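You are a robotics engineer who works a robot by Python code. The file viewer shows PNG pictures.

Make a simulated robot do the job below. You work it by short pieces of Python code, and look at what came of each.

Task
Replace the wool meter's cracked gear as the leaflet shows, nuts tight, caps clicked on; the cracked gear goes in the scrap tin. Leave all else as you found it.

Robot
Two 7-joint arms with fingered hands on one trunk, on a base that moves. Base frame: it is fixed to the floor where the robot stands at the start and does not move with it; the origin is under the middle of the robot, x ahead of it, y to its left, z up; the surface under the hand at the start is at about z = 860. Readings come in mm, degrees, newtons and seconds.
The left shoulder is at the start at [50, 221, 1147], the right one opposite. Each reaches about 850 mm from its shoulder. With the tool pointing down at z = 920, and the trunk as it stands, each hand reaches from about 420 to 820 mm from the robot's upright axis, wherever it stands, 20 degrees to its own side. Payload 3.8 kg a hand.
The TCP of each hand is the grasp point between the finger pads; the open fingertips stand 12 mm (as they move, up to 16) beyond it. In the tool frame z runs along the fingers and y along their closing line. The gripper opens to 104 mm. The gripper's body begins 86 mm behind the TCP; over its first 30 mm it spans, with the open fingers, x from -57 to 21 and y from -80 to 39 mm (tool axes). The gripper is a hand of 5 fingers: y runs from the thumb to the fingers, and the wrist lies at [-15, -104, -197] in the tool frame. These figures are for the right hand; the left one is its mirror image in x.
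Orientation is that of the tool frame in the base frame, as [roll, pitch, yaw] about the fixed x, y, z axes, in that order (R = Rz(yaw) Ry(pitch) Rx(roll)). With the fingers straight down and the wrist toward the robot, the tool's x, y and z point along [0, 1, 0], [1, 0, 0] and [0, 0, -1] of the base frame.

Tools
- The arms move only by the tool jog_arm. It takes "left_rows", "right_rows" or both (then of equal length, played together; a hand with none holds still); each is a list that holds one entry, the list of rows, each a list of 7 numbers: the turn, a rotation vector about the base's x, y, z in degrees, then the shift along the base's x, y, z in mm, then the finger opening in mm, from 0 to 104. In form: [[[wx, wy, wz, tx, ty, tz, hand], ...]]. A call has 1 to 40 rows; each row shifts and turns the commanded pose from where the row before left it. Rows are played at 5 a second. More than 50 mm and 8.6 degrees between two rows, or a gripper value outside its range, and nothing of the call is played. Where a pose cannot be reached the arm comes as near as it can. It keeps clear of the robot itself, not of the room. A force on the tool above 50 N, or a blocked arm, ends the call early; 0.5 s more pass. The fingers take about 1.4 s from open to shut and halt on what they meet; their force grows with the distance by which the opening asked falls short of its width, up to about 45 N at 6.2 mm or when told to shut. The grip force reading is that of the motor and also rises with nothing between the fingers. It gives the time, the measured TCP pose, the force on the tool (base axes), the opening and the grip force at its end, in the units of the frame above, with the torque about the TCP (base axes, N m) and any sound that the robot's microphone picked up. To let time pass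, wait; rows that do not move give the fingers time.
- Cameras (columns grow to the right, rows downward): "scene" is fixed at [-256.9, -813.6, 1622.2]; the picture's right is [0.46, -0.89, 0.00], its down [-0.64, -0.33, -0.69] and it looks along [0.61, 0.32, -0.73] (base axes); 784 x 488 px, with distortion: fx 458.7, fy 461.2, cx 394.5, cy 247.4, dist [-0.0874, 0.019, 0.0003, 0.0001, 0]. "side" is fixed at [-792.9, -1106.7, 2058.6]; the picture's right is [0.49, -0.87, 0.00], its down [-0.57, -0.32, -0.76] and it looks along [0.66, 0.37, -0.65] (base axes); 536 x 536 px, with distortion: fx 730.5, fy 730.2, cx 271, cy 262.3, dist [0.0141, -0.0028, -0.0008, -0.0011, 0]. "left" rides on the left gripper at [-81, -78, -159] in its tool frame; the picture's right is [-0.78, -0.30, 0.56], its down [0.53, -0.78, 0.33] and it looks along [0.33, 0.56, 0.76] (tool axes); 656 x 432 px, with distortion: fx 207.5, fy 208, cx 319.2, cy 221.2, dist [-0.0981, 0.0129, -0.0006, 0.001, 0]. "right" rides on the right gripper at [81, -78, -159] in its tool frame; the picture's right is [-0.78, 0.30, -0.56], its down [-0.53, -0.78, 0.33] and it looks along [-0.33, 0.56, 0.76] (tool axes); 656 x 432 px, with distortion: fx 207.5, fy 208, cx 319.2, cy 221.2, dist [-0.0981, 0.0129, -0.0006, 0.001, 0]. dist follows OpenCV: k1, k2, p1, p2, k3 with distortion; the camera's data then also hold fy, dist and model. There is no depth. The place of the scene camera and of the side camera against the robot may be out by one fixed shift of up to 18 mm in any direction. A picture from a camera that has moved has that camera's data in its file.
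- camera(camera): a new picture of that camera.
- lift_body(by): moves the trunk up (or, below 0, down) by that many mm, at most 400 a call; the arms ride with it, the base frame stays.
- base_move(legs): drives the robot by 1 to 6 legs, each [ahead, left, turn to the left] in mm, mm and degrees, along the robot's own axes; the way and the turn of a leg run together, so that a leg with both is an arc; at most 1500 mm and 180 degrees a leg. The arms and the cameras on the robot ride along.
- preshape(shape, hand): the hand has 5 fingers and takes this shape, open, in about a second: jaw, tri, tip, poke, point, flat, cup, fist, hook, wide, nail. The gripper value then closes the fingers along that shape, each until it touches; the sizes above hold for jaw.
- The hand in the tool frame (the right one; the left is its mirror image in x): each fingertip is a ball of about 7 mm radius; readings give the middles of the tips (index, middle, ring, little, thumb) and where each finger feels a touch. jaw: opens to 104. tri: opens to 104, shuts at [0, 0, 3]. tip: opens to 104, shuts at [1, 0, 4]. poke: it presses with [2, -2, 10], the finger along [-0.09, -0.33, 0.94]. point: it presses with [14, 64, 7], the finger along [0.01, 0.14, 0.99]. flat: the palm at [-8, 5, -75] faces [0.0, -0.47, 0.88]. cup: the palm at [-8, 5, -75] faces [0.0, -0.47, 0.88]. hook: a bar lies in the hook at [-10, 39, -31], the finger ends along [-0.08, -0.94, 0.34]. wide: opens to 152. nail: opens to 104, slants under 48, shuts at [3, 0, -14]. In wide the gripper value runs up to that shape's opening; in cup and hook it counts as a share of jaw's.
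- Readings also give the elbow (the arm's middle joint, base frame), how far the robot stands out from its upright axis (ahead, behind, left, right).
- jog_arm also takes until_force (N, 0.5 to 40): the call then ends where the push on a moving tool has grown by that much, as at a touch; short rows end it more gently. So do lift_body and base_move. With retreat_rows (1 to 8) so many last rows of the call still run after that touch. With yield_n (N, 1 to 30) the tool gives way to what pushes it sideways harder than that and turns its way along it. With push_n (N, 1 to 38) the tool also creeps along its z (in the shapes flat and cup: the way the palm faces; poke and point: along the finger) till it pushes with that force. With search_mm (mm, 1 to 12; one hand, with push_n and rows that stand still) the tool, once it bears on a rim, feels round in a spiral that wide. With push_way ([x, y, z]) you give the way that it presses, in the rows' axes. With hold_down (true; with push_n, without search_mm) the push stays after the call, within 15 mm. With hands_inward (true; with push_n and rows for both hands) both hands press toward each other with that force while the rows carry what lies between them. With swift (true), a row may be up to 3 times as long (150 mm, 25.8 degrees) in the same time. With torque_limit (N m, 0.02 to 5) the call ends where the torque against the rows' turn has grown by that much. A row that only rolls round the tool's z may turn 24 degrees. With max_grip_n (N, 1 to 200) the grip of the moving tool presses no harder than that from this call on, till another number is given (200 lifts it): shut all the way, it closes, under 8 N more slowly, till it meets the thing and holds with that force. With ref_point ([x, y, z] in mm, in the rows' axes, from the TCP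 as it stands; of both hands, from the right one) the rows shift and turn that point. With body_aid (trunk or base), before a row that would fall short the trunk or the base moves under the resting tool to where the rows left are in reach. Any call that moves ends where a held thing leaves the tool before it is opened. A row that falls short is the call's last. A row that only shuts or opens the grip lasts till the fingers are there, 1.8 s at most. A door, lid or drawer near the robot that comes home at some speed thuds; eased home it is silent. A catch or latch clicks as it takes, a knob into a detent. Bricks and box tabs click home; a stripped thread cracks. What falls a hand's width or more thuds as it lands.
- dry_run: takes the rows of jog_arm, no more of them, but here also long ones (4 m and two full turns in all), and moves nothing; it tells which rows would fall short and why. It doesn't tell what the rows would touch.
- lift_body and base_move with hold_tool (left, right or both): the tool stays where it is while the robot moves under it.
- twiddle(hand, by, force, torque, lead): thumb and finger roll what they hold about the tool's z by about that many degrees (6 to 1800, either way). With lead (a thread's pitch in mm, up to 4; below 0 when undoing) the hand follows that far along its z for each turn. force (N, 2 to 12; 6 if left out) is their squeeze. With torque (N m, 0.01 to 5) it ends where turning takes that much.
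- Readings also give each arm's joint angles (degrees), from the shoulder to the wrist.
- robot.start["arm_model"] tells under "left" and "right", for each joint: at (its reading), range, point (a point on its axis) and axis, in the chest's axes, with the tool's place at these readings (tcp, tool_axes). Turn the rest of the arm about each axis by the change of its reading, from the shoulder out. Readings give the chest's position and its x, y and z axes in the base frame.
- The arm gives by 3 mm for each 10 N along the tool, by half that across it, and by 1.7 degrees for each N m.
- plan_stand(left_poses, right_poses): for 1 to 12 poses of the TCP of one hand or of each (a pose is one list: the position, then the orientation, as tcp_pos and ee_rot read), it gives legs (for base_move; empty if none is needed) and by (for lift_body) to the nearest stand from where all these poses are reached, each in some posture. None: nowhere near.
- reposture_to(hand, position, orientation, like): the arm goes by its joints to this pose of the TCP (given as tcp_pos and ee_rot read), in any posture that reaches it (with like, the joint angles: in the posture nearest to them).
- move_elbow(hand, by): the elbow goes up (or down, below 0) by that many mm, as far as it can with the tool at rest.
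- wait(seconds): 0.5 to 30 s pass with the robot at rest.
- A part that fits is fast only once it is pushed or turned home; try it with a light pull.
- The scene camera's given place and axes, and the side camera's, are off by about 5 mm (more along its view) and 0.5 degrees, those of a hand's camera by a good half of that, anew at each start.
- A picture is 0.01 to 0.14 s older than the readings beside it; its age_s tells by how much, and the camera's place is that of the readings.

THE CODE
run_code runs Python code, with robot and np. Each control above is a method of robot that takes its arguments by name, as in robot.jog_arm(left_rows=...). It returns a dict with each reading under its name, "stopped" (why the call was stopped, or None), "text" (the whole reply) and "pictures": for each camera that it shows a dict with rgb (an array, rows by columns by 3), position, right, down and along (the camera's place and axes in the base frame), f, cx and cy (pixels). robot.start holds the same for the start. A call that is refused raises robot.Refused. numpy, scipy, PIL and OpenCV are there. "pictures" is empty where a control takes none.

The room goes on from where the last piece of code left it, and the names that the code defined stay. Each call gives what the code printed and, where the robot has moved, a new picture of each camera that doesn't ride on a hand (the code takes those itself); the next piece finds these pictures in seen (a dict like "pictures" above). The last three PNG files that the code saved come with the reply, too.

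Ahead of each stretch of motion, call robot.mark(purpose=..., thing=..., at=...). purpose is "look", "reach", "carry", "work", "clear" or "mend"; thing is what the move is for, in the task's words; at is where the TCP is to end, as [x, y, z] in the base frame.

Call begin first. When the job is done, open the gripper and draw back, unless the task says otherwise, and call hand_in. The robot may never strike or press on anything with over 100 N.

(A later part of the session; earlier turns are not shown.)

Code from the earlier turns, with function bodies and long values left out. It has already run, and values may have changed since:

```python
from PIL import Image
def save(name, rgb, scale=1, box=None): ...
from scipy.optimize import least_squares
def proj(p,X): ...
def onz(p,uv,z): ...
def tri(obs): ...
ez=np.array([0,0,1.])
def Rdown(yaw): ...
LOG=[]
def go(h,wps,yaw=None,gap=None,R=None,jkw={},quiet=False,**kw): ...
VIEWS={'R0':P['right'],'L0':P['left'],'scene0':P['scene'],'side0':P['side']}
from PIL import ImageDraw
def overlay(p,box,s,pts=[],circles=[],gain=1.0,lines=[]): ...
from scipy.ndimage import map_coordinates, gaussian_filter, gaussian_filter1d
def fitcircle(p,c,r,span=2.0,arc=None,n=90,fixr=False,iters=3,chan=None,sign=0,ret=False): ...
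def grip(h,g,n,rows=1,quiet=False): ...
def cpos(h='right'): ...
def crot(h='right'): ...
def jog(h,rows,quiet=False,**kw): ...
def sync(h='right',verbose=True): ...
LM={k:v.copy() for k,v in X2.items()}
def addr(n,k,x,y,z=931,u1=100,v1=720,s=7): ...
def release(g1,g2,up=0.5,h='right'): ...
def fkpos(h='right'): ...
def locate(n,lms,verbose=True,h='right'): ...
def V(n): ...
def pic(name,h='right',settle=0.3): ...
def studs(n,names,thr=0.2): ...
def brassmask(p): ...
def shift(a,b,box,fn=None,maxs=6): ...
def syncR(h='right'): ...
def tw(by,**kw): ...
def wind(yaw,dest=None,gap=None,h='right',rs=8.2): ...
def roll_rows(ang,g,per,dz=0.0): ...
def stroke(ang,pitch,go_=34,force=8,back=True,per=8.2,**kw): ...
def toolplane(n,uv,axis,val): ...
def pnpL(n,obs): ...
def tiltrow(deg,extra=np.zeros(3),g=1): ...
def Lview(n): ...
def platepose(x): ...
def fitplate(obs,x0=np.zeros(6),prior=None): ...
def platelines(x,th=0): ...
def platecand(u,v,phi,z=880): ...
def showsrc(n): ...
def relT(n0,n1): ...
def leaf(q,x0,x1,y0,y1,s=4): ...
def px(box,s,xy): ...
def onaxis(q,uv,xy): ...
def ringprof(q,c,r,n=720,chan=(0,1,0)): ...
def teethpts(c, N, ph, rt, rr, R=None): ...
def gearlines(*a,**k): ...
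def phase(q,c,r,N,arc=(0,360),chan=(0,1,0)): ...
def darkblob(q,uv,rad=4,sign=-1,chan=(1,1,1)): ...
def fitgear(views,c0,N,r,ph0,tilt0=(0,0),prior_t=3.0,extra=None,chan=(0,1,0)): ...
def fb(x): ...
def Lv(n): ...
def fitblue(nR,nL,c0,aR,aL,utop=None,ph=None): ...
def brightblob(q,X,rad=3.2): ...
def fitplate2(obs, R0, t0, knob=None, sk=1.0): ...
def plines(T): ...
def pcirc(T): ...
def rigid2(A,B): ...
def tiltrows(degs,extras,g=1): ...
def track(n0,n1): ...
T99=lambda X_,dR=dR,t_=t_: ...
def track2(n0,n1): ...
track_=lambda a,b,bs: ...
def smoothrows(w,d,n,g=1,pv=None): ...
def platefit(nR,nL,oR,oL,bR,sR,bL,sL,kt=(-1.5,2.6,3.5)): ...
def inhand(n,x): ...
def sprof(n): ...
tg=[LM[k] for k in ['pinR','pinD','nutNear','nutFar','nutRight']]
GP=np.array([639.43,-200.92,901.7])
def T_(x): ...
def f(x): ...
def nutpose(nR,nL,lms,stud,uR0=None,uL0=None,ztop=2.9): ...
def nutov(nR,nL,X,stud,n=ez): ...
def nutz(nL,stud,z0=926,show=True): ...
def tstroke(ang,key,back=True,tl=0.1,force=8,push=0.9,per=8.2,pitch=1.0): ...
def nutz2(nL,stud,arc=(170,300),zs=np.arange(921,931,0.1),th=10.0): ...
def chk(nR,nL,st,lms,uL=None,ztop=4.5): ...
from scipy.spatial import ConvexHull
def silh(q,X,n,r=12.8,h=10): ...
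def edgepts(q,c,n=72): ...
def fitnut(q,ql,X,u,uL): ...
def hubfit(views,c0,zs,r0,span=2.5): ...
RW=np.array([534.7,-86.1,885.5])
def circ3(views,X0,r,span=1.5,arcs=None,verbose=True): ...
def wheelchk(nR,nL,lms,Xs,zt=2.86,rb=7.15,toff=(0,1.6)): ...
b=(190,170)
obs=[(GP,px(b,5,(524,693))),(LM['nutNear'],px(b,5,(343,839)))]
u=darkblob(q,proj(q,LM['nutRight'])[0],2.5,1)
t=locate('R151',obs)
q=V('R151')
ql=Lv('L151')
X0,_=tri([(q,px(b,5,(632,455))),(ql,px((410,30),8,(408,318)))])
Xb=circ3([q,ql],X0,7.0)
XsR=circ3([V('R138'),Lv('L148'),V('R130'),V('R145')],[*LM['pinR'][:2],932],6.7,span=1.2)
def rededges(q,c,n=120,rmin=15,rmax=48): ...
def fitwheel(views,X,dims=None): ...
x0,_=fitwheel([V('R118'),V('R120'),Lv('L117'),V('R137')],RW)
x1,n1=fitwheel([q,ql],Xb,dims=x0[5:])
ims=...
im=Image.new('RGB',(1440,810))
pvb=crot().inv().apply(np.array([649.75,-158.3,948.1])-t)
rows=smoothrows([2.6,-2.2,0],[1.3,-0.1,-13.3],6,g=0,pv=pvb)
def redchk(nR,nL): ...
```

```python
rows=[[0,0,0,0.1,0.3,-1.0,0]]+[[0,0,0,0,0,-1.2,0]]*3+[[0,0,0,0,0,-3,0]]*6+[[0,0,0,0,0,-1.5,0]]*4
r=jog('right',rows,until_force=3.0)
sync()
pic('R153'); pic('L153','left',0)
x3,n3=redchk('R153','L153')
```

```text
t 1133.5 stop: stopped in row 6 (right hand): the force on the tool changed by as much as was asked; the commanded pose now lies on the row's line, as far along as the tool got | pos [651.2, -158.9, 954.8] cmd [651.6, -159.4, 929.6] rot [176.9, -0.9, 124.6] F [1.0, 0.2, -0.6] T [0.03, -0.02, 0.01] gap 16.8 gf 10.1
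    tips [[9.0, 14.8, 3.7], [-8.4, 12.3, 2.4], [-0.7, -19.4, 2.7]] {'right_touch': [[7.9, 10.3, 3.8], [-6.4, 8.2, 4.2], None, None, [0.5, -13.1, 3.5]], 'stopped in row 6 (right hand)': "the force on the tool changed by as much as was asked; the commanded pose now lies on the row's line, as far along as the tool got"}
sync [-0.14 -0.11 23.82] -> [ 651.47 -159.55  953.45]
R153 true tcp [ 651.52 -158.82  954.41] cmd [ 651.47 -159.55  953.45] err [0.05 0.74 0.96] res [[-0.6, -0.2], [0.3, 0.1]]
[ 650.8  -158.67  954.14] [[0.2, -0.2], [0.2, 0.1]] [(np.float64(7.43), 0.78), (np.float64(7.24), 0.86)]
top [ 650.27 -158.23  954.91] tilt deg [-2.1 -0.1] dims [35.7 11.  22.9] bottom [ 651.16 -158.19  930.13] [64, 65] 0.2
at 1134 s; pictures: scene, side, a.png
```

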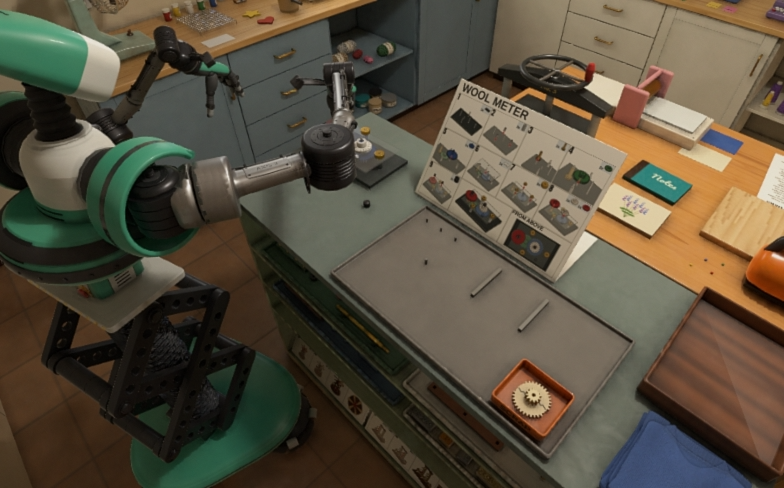

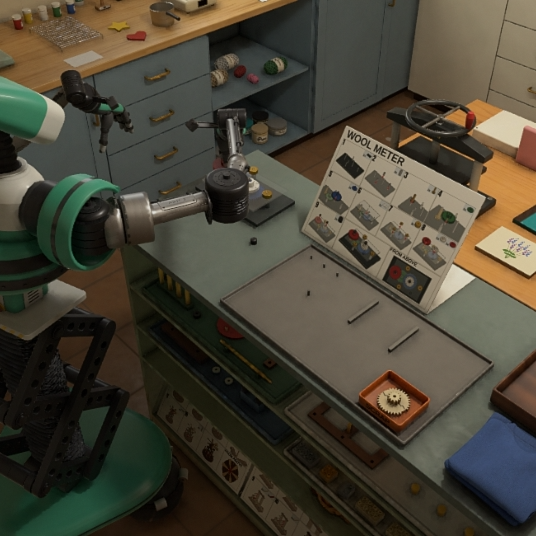

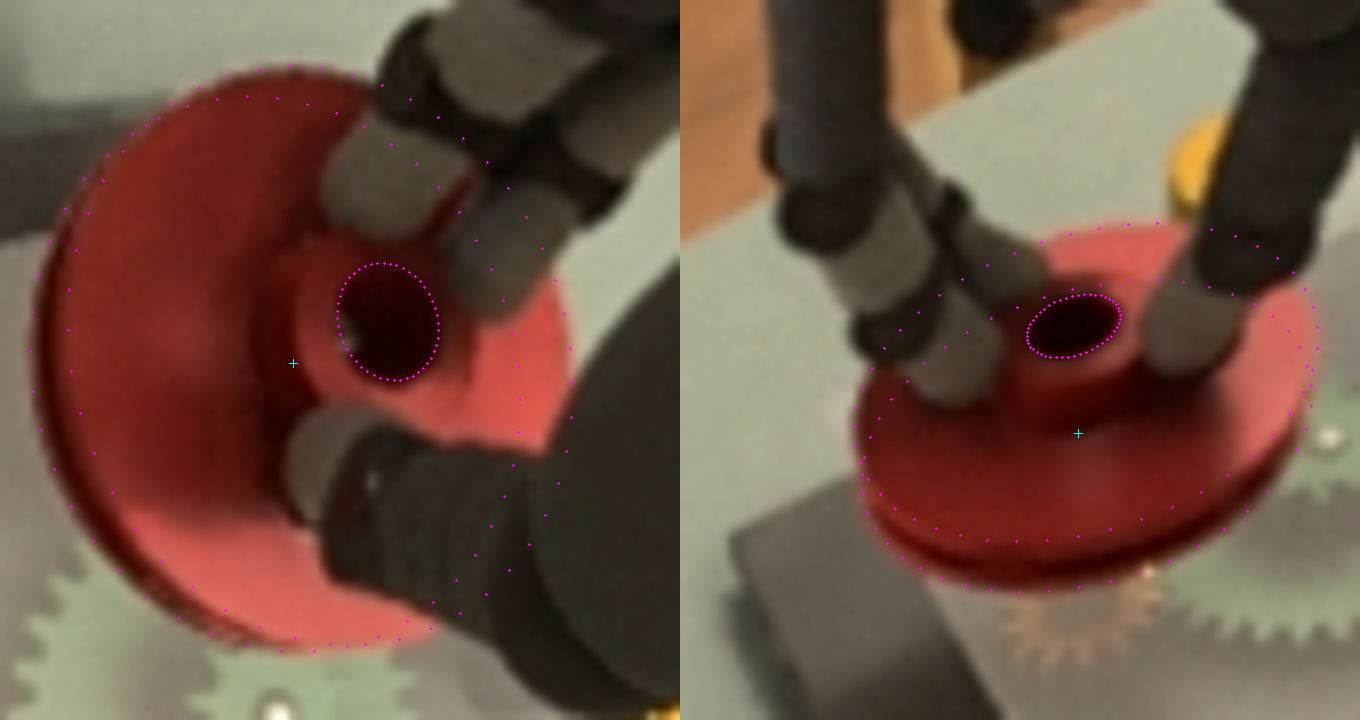

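```python
rows=[[0,0,0,0.6,0.1,0.3,0],[0,0,0,0.5,0.1,-0.5,0]]+[[0,0,0,0,0,-1.2,0]]*3+[[0,0,0,0,0,-3,0]]*5+[[0,0,0,0,0,-1.5,0]]*4
r=jog('right',rows,until_force=3.0)
sync()
pic('R154'); pic('L154','left',0)
x4,n4=redchk('R154','L154')
```

```text
t 1137.1 stop: stopped in row 14 (right hand): the force on the tool changed by as much as was asked; the commanded pose now lies on the row's line, as far along as the tool got | pos [653.3, -159.3, 932.1] cmd [652.6, -159.4, 928.6] rot [177.0, -0.7, 124.6] F [0.8, 0.3, 0.5] T [0.0, -0.05, 0.02] gap 17.6 gf 10.1
    tips [[8.8, 14.6, 3.1], [-7.2, 12.6, 3.9], [0.8, -18.4, 1.2]] {'right_touch': [[8.1, 11.3, 4.4], [-4.3, 9.5, 4.5], None, None, [0.9, -12.8, 3.8]], 'stopped in row 14 (right hand)': "the force on the tool changed by as much as was asked; the commanded pose now lies on the row's line, as far along as the tool got"}
sync [0.36 0.12 2.06] -> [ 652.93 -159.23  930.71]
R154 true tcp [ 652.67 -159.33  931.43] cmd [ 652.93 -159.23  930.71] err [-0.26 -0.1   0.73] res [[-0.2, -1.0], [0.2, 0.8]]
[ 655.98 -159.13  929.42] [[0.3, -0.2], [0.2, 0.1]] [(np.float64(7.23), 0.5), (np.float64(7.4), 0.67)]
top [ 649.72 -157.41  938.02] tilt deg [4.5 0.7] dims [34.7 11.  25.9] bottom [ 647.78 -157.73  913.3 ] [61, 64] 0.28
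at 1137 s; pictures: scene, side, a.png
```

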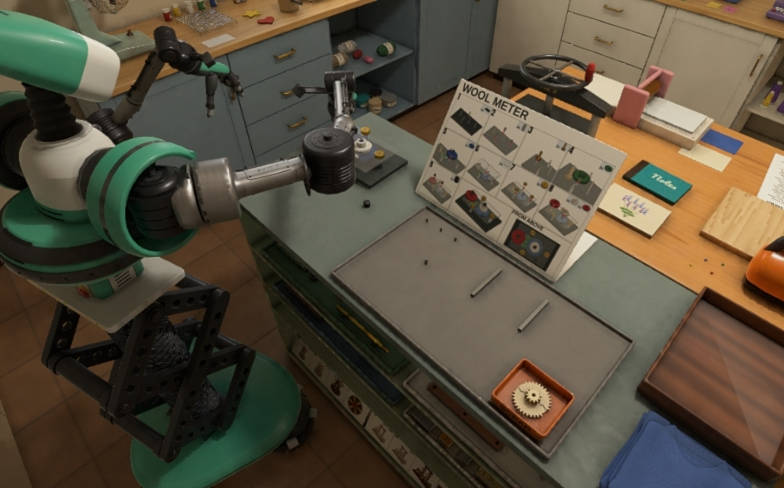

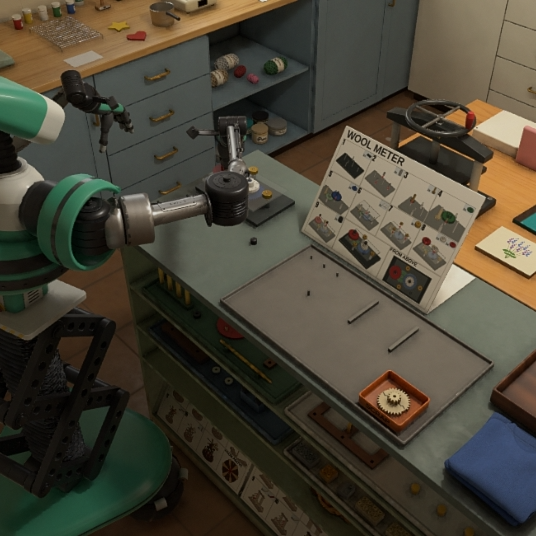

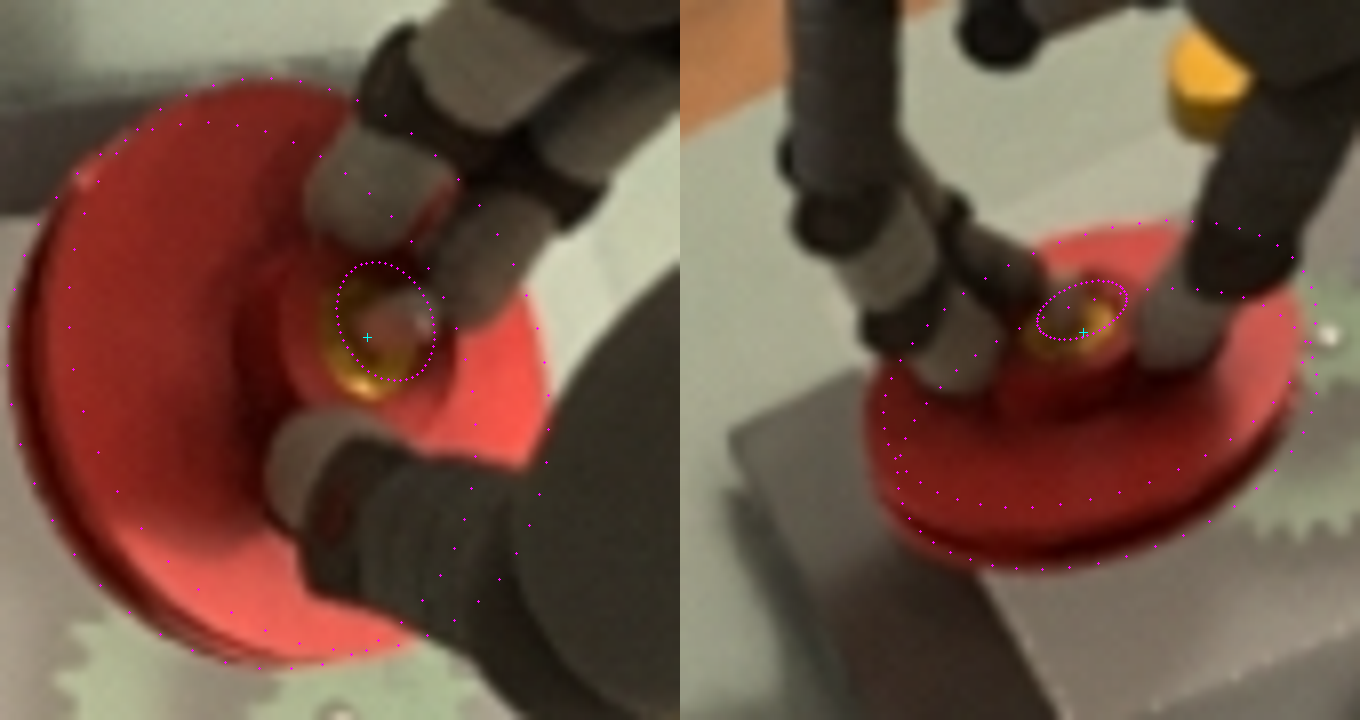

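```python
print(type(LOG),len(LOG), type(LOG[0]))
for i,e in enumerate(LOG):
    s_=e if isinstance(e,str) else (e.get('text','') if isinstance(e,dict) else str(e))
    if 'pop' in s_ or 'click' in s_:
        for j in range(max(i-2,0),i+1):
            e2=LOG[j]
            if isinstance(e2,dict): print(j,{k:e2.get(k) for k in ('t','right_tcp_pos','right_ft_force','right_grasp_force','right_finger_gap','heard','stopped')})
            else: print(j,str(e2)[:300])
def darkedges(q,c,n=60,rmin=3,rmax=18):
    img=np.asarray(q['rgb']).astype(float); g=(img[...,1]-img[...,0])/(img[...,1]+img[...,0]+8); lum=img[...,1]; out=[]
    for a in np.linspace(0,2*np.pi,n,endpoint=False):
        rr=np.arange(rmin,rmax,0.1); P=c+rr[:,None]*[np.cos(a),np.sin(a)]
        v=map_coordinates(lum,[P[:,1],P[:,0]],order=3); gg=gaussian_filter1d(v,3,order=1); j=gg.argmax()
        if gg[j]>0.7: out.append(P[j])
    return np.array(out)
def capsil(q,X,n=ez,dims=(8,11.5,16)):
    r,h1,h=dims; a=np.cross(n,[1,0,0]); a/=np.linalg.norm(a); b_=np.cross(n,a); th=np.linspace(0,2*np.pi,48,endpoint=False)[:,None]
    C=np.cos(th)*a+np.sin(th)*b_; P=[X+r*C]
    for ph in np.linspace(0,1.45,7): P.append(X+n*(h1+(h-h1)*np.sin(ph))+r*np.cos(ph)*C)
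    P=proj(q,np.vstack(P)); H=ConvexHull(P); return H.equations,P[H.vertices]
def fitcap(views,X,dims=None,freez=False,tilt=False):
    E=[darkedges(q_,proj(q_,X+ez*8)[0]) for q_ in views]
    def f(x):
        n=np.array([x[6],x[7],1.0]); n/=np.linalg.norm(n); r=[]
        for q_,e in zip(views,E):
            H,_=capsil(q_,x[:3],n,x[3:6]); r.append((e@H[:,:2].T+H[:,2]).max(1))
        r.append((x[3:6]-((8,11.5,16) if dims is None else dims))*(0.3 if dims is None else 20)); r.append([(x[2]-X[2])*(0.05 if freez else 20)]); r.append(x[6:]*(3 if tilt else 1000))
        return np.concatenate(r)
    s=least_squares(f,[*X,*((8,11.5,16) if dims is None else dims),0,0],loss='cauchy',f_scale=0.4,x_scale=[1]*6+[.05,.05]); x=s.x
    print('bottom',x[:3].round(2),'dims',x[3:6].round(1),'tilt',np.degrees(x[6:]).round(1),[len(e) for e in E],np.median(np.abs(s.fun)).round(2))
    return x
def showcap(views,x,name='a.png'):
    n=np.array([x[6],x[7],1.0]); n/=np.linalg.norm(n); im=Image.new('RGB',(360*len(views),360))
    for i,q_ in enumerate(views):
        c=proj(q_,x[:3]+n*8)[0].astype(int); bx=(c[0]-20,c[1]-20,c[0]+20,c[1]+20)
        m=overlay(q_,bx,9,gain=1.8); d=ImageDraw.Draw(m); P=capsil(q_,x[:3],n,x[3:6])[1]
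        for p_ in P: u=(p_-bx[:2]+0.5)*9-0.5; d.ellipse([u[0]-1,u[1]-1,u[0]+1,u[1]+1],fill=(255,0,255))
        im.paste(m,(360*i,0))
    im.save(name)
vD=[V('R118'),V('R130'),V('R148'),Lv('L143')]
xD=fitcap(vD,np.array([527.1,-154.9,860.5])); showcap(vD,xD,'a.png')
vR=[V('R117'),V('R130'),V('R143'),V('R133')]
xR=fitcap(vR,np.array([469.1,-352.4,860.5]),dims=xD[3:6]); showcap(vR,xR,'b.png')
```

```text
<class 'list'> 358 <class 'dict'>
6 {'t': 9.3, 'right_tcp_pos': [623.1, -252.2, 941.3], 'right_ft_force': [-2.8, -0.9, -0.2], 'right_grasp_force': 18.3, 'right_finger_gap': 8.6, 'heard': None, 'stopped': None}
7 {'t': 9.9, 'right_tcp_pos': [623.1, -252.1, 941.4], 'right_ft_force': [-1.6, -0.3, -0.6], 'right_grasp_force': 18.0, 'right_finger_gap': 8.6, 'heard': None, 'stopped': None}
8 {'t': 11.5, 'right_tcp_pos': [622.9, -249.3, 946.5], 'right_ft_force': [0.5, 1.0, 0.5], 'right_grasp_force': 17.9, 'right_finger_gap': 8.7, 'heard': 'pop', 'stopped': None}
13 {'t': 21.1, 'right_tcp_pos': [647.4, -159.6, 943.8], 'right_ft_force': [0.6, -0.2, -0.2], 'right_grasp_force': 0.0, 'right_finger_gap': 27.8, 'heard': None, 'stopped': None}
14 {'t': 22.4, 'right_tcp_pos': [646.8, -159.7, 941.4], 'right_ft_force': [0.1, -2.2, 0.0], 'right_grasp_force': 17.7, 'right_finger_gap': 9.7, 'heard': None, 'stopped': None}
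15 {'t': 23.6, 'right_tcp_pos': [648.4, -159.3, 950.2], 'right_ft_force': [-0.9, -2.2, 0.1], 'right_grasp_force': 17.9, 'right_finger_gap': 6.5, 'heard': 'pop', 'stopped': None}
bottom [ 530.77 -152.96  860.51] dims [ 8.6 15.2 16. ] tilt [-0.  0.] [60, 60, 56, 60] 0.27
bottom [ 469.77 -353.46  860.5 ] dims [ 8.6 15.2 16. ] tilt [-0. -0.] [47, 60, 40, 60] 0.72
at 1137 s; pictures: a.png, b.png
```

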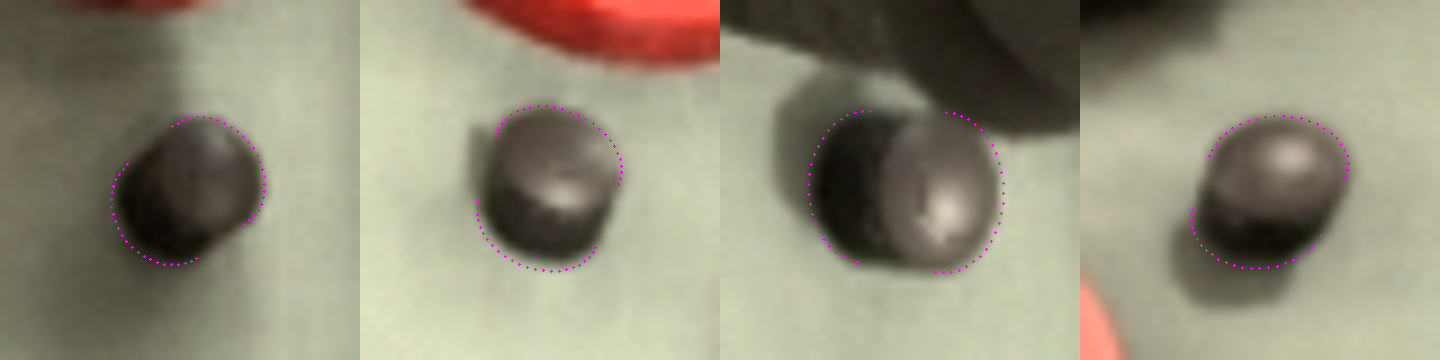

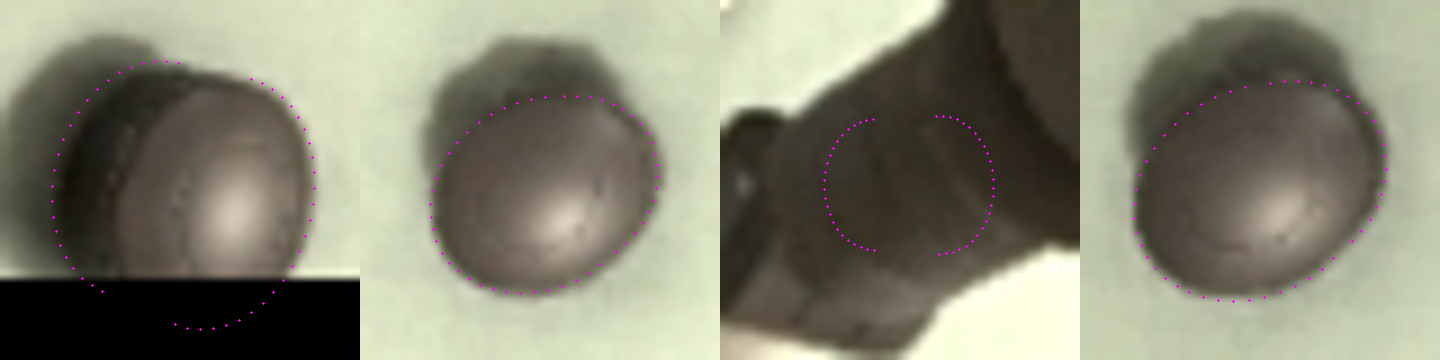

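```python
CD=np.array([530.8,-153.0,860.5]); CR=np.array([469.8,-353.4,860.5]); COFF=np.array([0.2,1.3,0])
robot.mark(purpose='clear',thing='red wheel',at=[652.0,-159.0,968.0])
r=release(28,38,up=1.5)
tg_=CD-Rdown(135).apply(COFF); tg_[2]=874.3
robot.mark(purpose='reach',thing='cap',at=[float(v) for v in tg_])
p=cpos()
r=go('right',[[p[0],p[1],975],[tg_[0],tg_[1],965],tg_+[0,0,17]],yaw=135,gap=28,rot_range=(0.15,0.8),gap_range=(0.3,0.8),blend=[20,35],step=30)
pic('R155'); pic('L155','left',0)
overlay(V('R155'),(220,160,400,340),5,circles=[(CD+ez*15.3,8.4)],pts=tg).save('a.png')
save('b.png',VIEWS['L155']['rgb'],5,(410,0,656,240))
save('c.png',robot.camera(camera='scene')['pictures']['scene']['rgb'],8,(290,110,420,210))
```

```text
t 1141.9 stop: None | pos [530.7, -153.3, 894.1] cmd [530.0, -154.1, 891.3] rot [-179.9, 0.1, 134.7] F [0.0, 0.2, -0.9] T [0.04, 0.02, -0.01] gap 28.0 gf 0.1
    tips [[9.1, 20.6, 4.4], [-9.4, 21.0, 4.3], [-0.3, -21.6, 2.6]] {}
at 1142 s; pictures: scene, side, a.png, b.png, c.png
```

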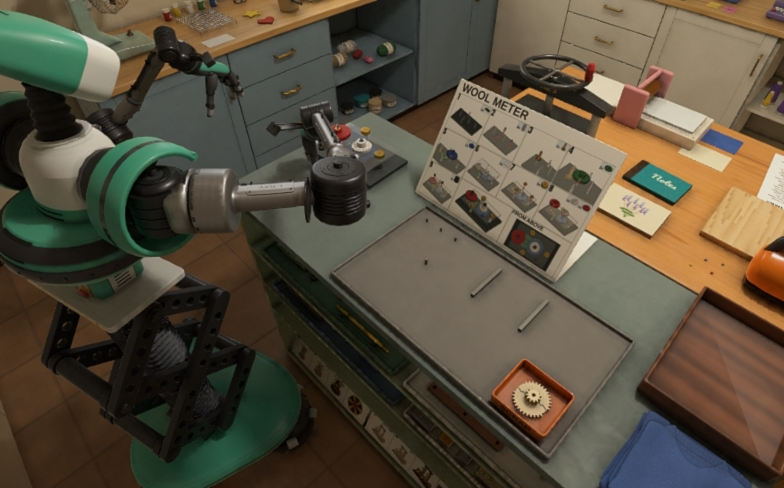

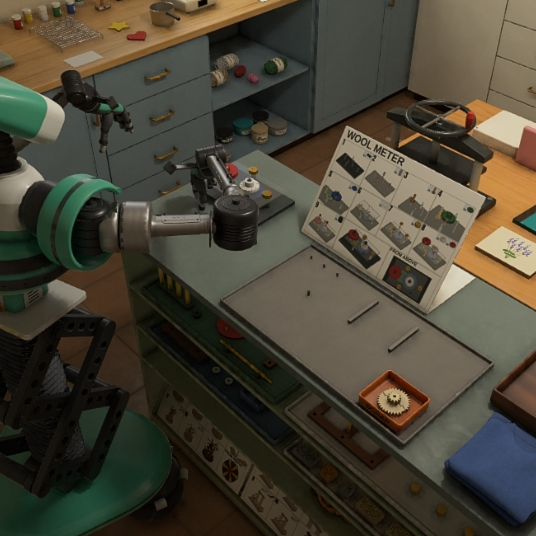

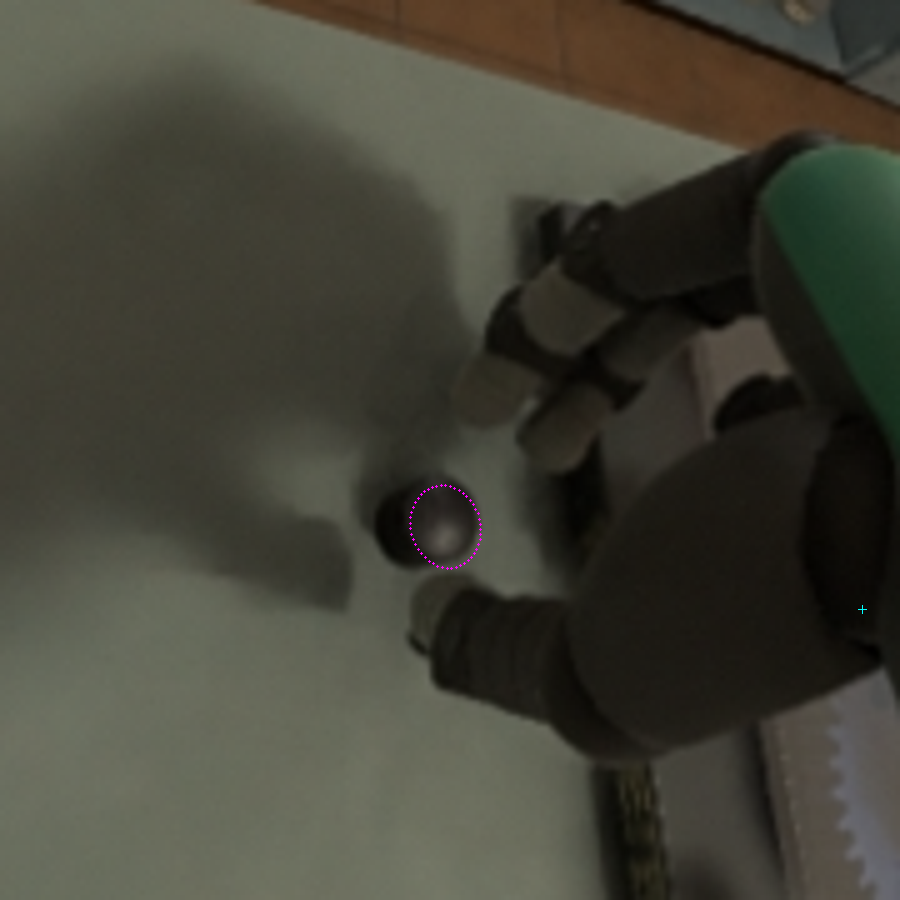

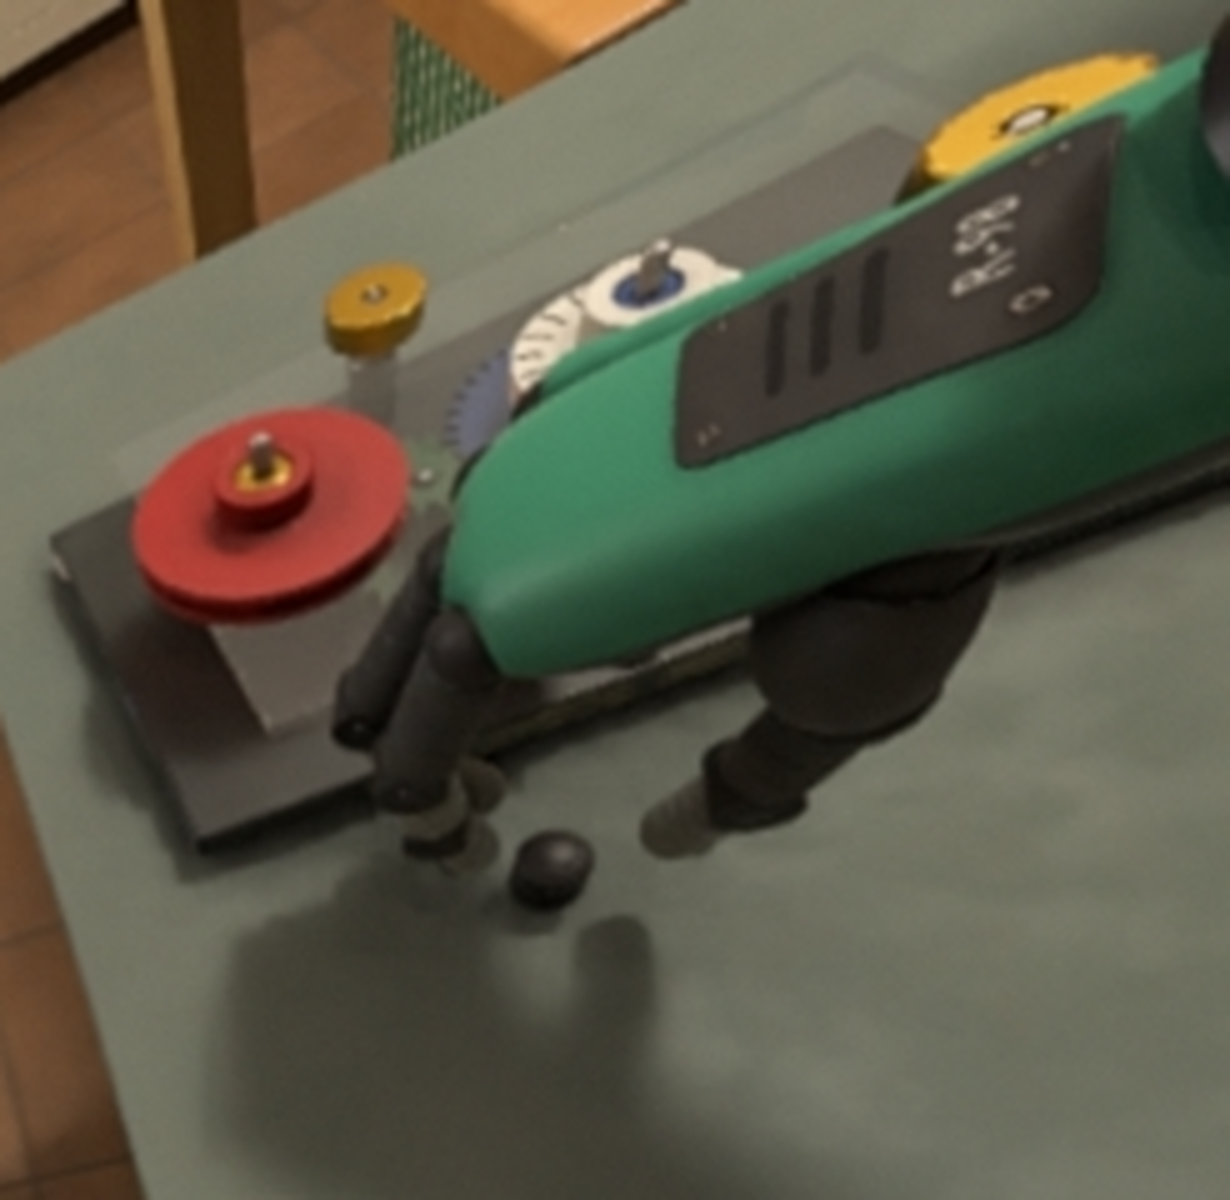

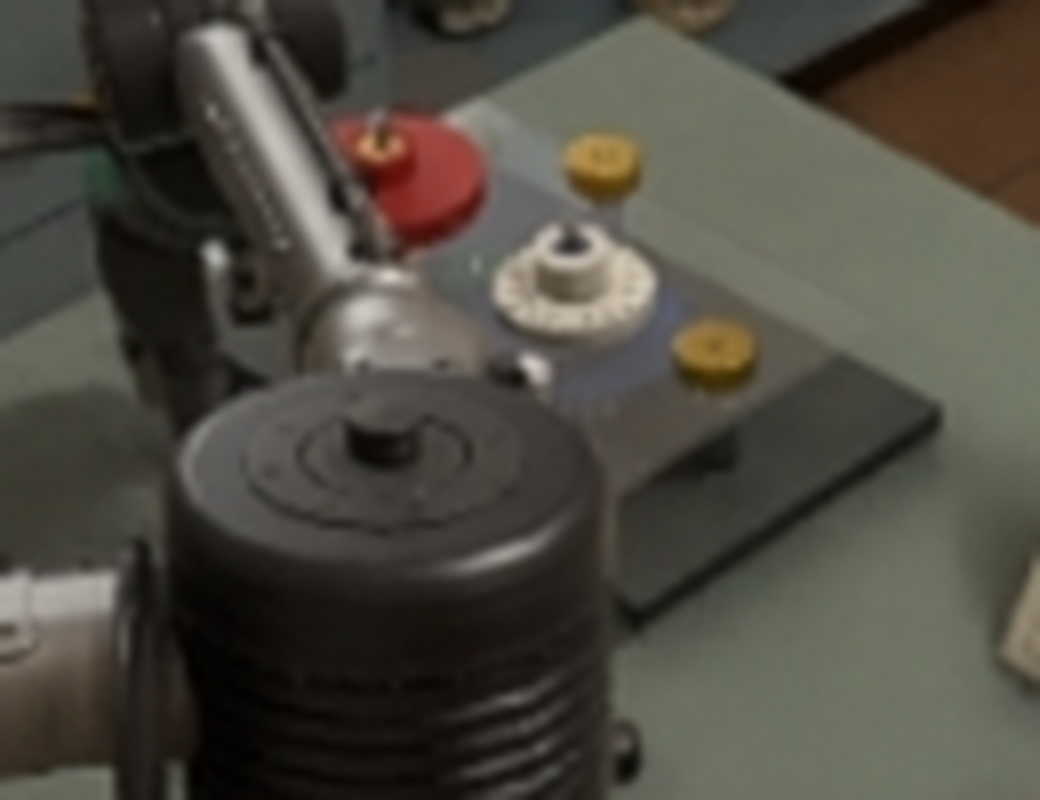

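```python
CDIM=np.array([8.45,14.8,15.8])
q=V('R155'); xq=fitcap([q],CD,dims=CDIM); u=proj(q,xq[:3]+ez*8)[0]
t=locate('R155',[(CD+ez*8,u)]); print(VIEWS['R155']['fk'])
want=CD-Rdown(135).apply(COFF); want[2]=873.9
d=want-t; d[2]=want[2]-(t[2]+cpos()[2])/2; print(d)
rows=[[0,0,0,d[0]*a,d[1]*a,d[2]*b_,28] for a,b_ in zip([.4,.4,.2,0,0],[.15,.28,.28,.19,.1])]
r=jog('right',rows,until_force=3)
if r['stopped']: sync()
pic('R156'); pic('L156','left',0)
q=V('R156'); xq=fitcap([q],CD,dims=CDIM); u=proj(q,xq[:3]+ez*8)[0]
t=locate('R156',[(CD+ez*8,u)]); print('cap bottom in tool',crot().inv().apply(CD-t).round(2))
showcap([V('R156'),Lv('L156')],np.r_[CD,CDIM,0,0])
```

```text
bottom [ 531.28 -151.13  860.5 ] dims [ 8.5 14.8 15.8] tilt [-0. -0.] [58] 0.14
R155 true tcp [ 529.6  -153.4   892.85] cmd [ 530.02 -154.06  891.3 ] err [-0.43  0.66  1.55] res [[-0.1, 0.1]]
[ 530.64 -153.48  892.08]
[  0.43  -0.66 -18.18]
t 1143.2 stop: None | pos [531.0, -154.8, 874.4] cmd [530.4, -154.7, 873.1] rot [-179.9, 0.1, 134.7] F [-0.1, 0.3, 0.0] T [0.03, -0.03, 0.01] gap 28.0 gf 0.0
    tips [[9.1, 20.6, 4.4], [-9.4, 21.0, 4.3], [-0.3, -21.6, 2.6]] {}
bottom [ 530.81 -152.01  860.5 ] dims [ 8.4 14.8 15.8] tilt [-0. -0.] [54] 0.26
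R156 true tcp [ 530.67 -154.41  873.78] cmd [ 530.45 -154.73  873.12] err [0.22 0.32 0.66] res [[-0.1, 0.1]]
cap bottom in tool [ 0.9   1.09 13.28]
at 1143 s; pictures: scene, side, a.png
```

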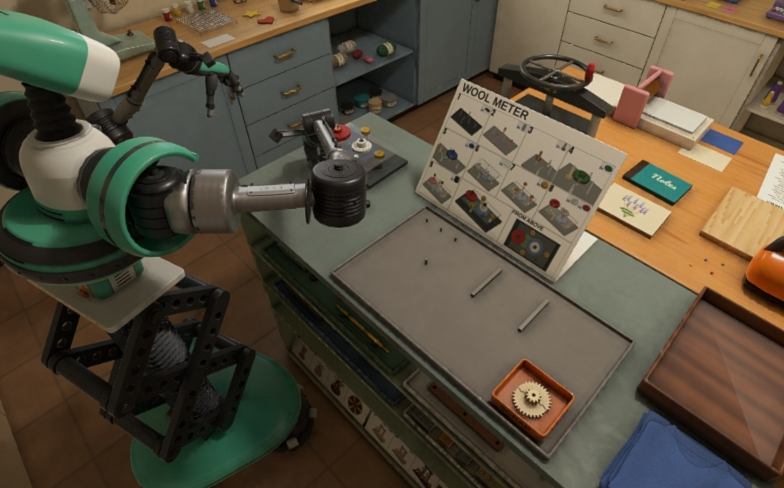

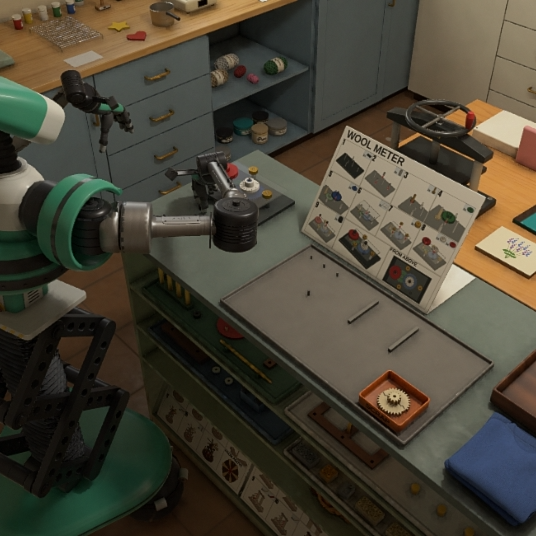

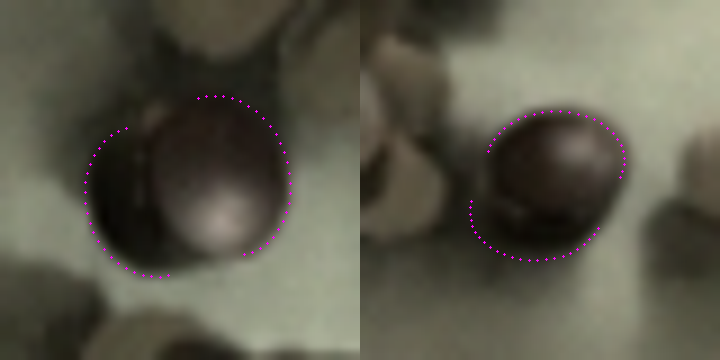

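```python
r=grip('right',0,16,rows=3)
tc=r['right_touch']; assert tc[0] and tc[1] and tc[4]
T_c=LM['pinD']-Rdown(135).apply([0.5,1.0,0]); T_c[2]=960.3
robot.mark(purpose='carry',thing='cap',at=[float(T_c[0]),float(T_c[1]),946.0])
p=cpos()
r=go('right',[[p[0],p[1],968],[T_c[0],T_c[1],971],T_c],blend=[45,8],step=28)
pic('R157'); pic('L157','left',0)
overlay(V('R157'),(220,150,400,350),5,pts=tg+[GP]).save('a.png')
overlay(Lv('L157'),(505,5,595,95),11,pts=tg+[GP],gain=1.3).save('b.png')
overlay(V('R157'),(285,230,345,290),16,pts=tg+[GP],gain=1.6).save('c.png')
```

```text
t 1144.9 stop: None | pos [531.0, -154.8, 874.8] cmd [530.4, -154.7, 873.1] rot [-179.9, 0.1, 134.6] F [-0.5, -0.5, 0.3] T [0.02, 0.02, 0.01] gap 8.7 gf 12.0
    tips [[8.5, 13.9, 4.5], [-9.8, 8.8, 3.5], [-0.9, -9.8, 2.1]] {'right_mean force': [0.15, -0.07, -0.1], 'right_touch': [[7.3, 10.9, 3.0], [-3.8, 5.6, 3.2], None, None, [1.8, -5.7, 2.2]]}
t 1147.8 stop: None | pos [624.8, -251.0, 960.5] cmd [625.0, -252.3, 960.3] rot [-179.9, 0.1, 134.7] F [0.3, -0.4, 0.3] T [0.01, 0.04, 0.0] gap 6.7 gf 11.5
    tips [[9.8, 15.3, 4.6], [-8.6, 7.7, 2.2], [0.0, -9.1, 2.1]] {'right_touch': [[8.4, 11.6, 3.2], [-4.4, 5.1, 4.8], None, None, [1.9, -3.7, 2.0]]}
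at 1148 s; pictures: scene, side, a.png, b.png, c.png
```

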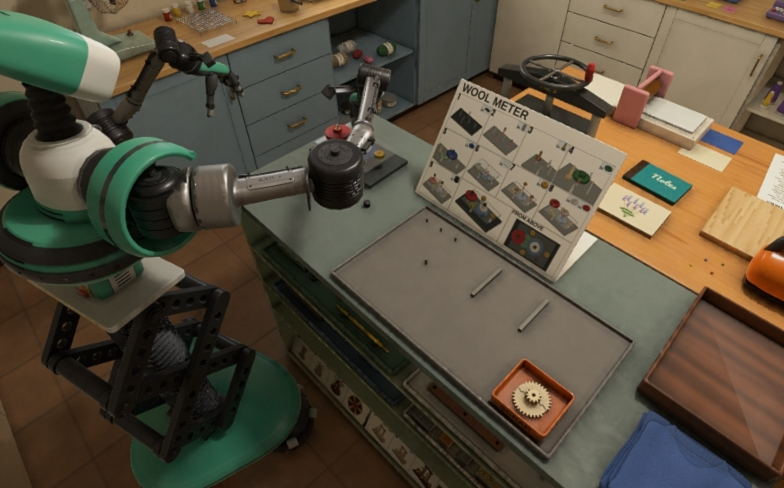

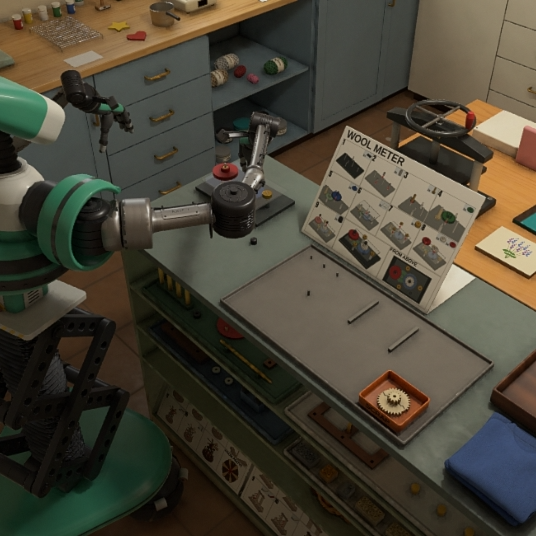

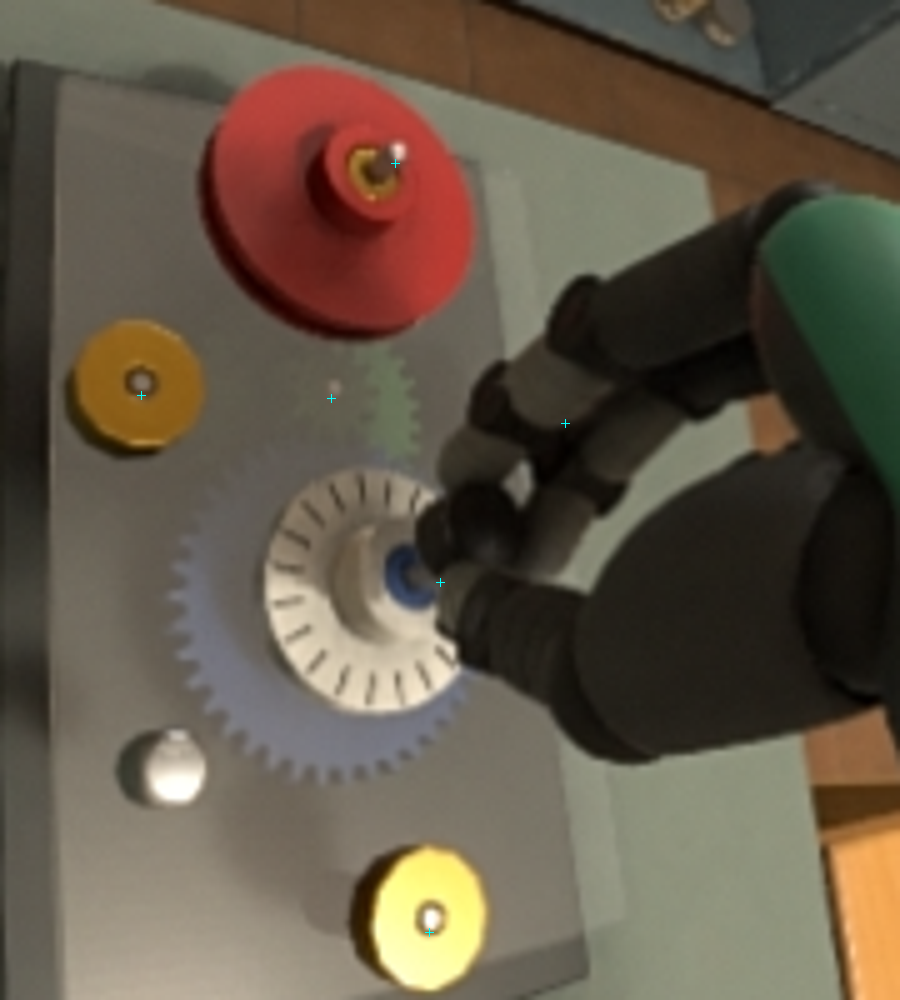

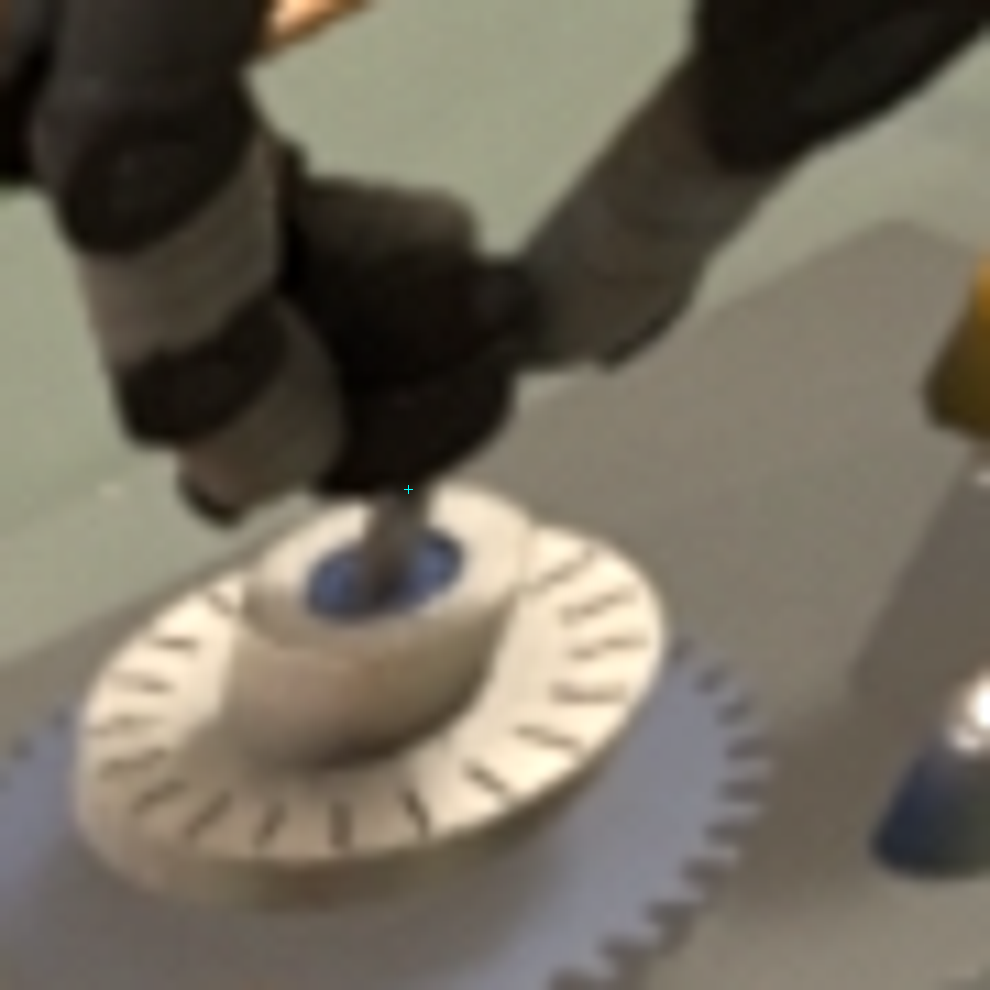

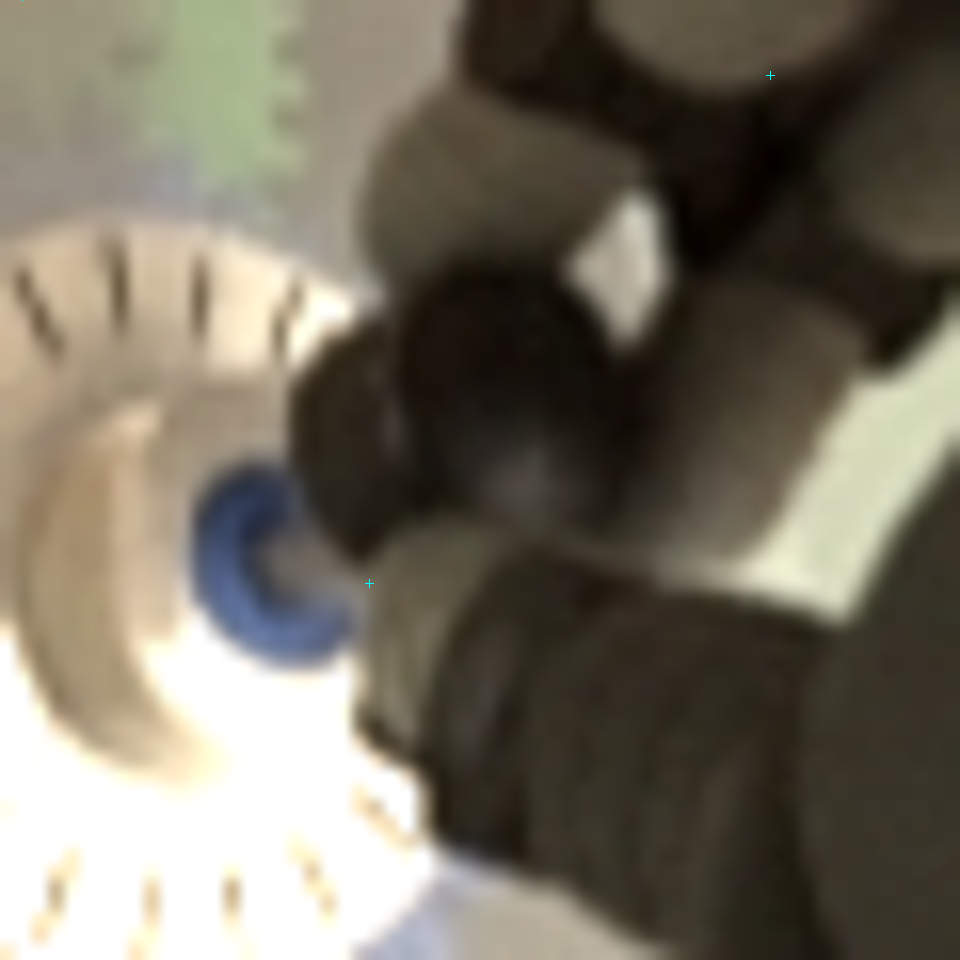

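```python
b=(220,150)
obs=[(LM['pinR'],px(b,5,(396,153))),(GP,px(b,5,(333,387))),(LM['nutNear'],px(b,5,(142,382))),(LM['nutRight'],px(b,5,(430,918)))]
t=locate('R157',obs); q=V('R157'); ql=Lv('L157')
def gam(q,g=0.5):
    q2=dict(q); q2['rgb']=(255*(np.asarray(q['rgb'])/255.)**g).astype(np.uint8); return q2
def capedges(q,X,n,dims,span=2.5,ming=0.5):
    """edge points near the predicted outline where it turns from dark to brighter (log image)"""
    img=np.log(np.asarray(q['rgb']).astype(float).sum(2)+25); H,P=capsil(q,X,n,dims); c=P.mean(0); out=[]
    for a in np.linspace(0,2*np.pi,72,endpoint=False):
        dv=np.array([np.cos(a),np.sin(a)]); den=H[:,:2]@dv; r0=np.min(np.where(den>1e-6,-(H[:,:2]@c+H[:,2])/np.maximum(den,1e-6),1e9))
        rr=r0+np.arange(-span,span,0.1); Pp=c+rr[:,None]*dv
        v=map_coordinates(img,[Pp[:,1],Pp[:,0]],order=3); vl=np.exp(v); g=gaussian_filter1d(vl,3,order=1,mode='nearest'); j=g.argmax()
        if 2<j<len(rr)-3 and v[min(j+10,len(rr)-1)]-v[max(j-10,0)]>ming: out.append(Pp[j])
    return np.array(out).reshape(-1,2)
def fitheld(views,X,n=ez,wt=3,zprior=None,ming=0.45):
    x=np.r_[X,n[0]/n[2],n[1]/n[2]]
    for it,sp in enumerate((3,2,1.5)):
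        n=np.array([x[3],x[4],1.0]); n/=np.linalg.norm(n)
        E=[capedges(q_,x[:3],n,CDIM,sp,ming) for q_ in views]
        def f(x):
            n=np.array([x[3],x[4],1.0]); n/=np.linalg.norm(n); r=[]
            for q_,e in zip(views,E):
                H,_=capsil(q_,x[:3],n,CDIM); r.append((e@H[:,:2].T+H[:,2]).max(1))
            r.append(x[3:]*wt)
            if zprior is not None: r.append([(x[2]-zprior)*0.7])
            return np.concatenate(r)
        s=least_squares(f,x,loss='cauchy',f_scale=0.4,x_scale=[1,1,1,.05,.05]); x=s.x
    print('bottom',x[:3].round(2),'tilt',np.degrees(x[3:]).round(1),[len(e) for e in E],np.median(np.abs(s.fun)).round(2))
    return np.r_[x[:3],CDIM,x[3:]],E
def showheld(views,x,E,pin):
    n=np.array([x[6],x[7],1.0]); n/=np.linalg.norm(n); im=Image.new('RGB',(720*len(views),720))
    for i,q_ in enumerate(views):
        c=proj(q_,x[:3]+n*4)[0].astype(int); bx=(c[0]-22,c[1]-22,c[0]+23,c[1]+23)
        m=overlay(gam(q_),bx,16,pts=[x[:3],pin],lines=[(pin,pin-ez*11)],circles=[(x[:3]+n*14.8,8.45,n)]); d=ImageDraw.Draw(m); P=capsil(q_,x[:3],n,x[3:6])[1]
        d.line([tuple((p_-bx[:2]+0.5)*16-0.5) for p_ in np.vstack([P,P[:1]])],fill=(255,0,0))
        for p_ in E[i]: u=(p_-bx[:2]+0.5)*16-0.5; d.ellipse([u[0]-2,u[1]-2,u[0]+2,u[1]+2],fill=(255,255,0))
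        im.paste(m,(720*i,0))
    im.save('a.png')
X0=t+crot().apply([3,4.2,13.3])
xc,E=fitheld([q,ql],X0,zprior=X0[2]); showheld([q,ql],xc,E,LM['pinD'])
print('off pin',(xc[:3]-LM['pinD']).round(2),'tool',crot().inv().apply(xc[:3]-t).round(2))
```

```text
R157 true tcp [ 624.28 -251.84  961.65] cmd [ 624.97 -252.35  960.3 ] err [-0.69  0.51  1.35] res [[0.0, -0.2], [-0.1, 0.1], [0.1, 0.0], [-0.1, 0.2]]
bottom [ 624.55 -246.44  952.21] tilt [-4.9 -0.3] [45, 37] 0.3
off pin [-0.78  4.85  8.98] tool [3.63 4.01 9.44]
at 1148 s; pictures: a.png
```

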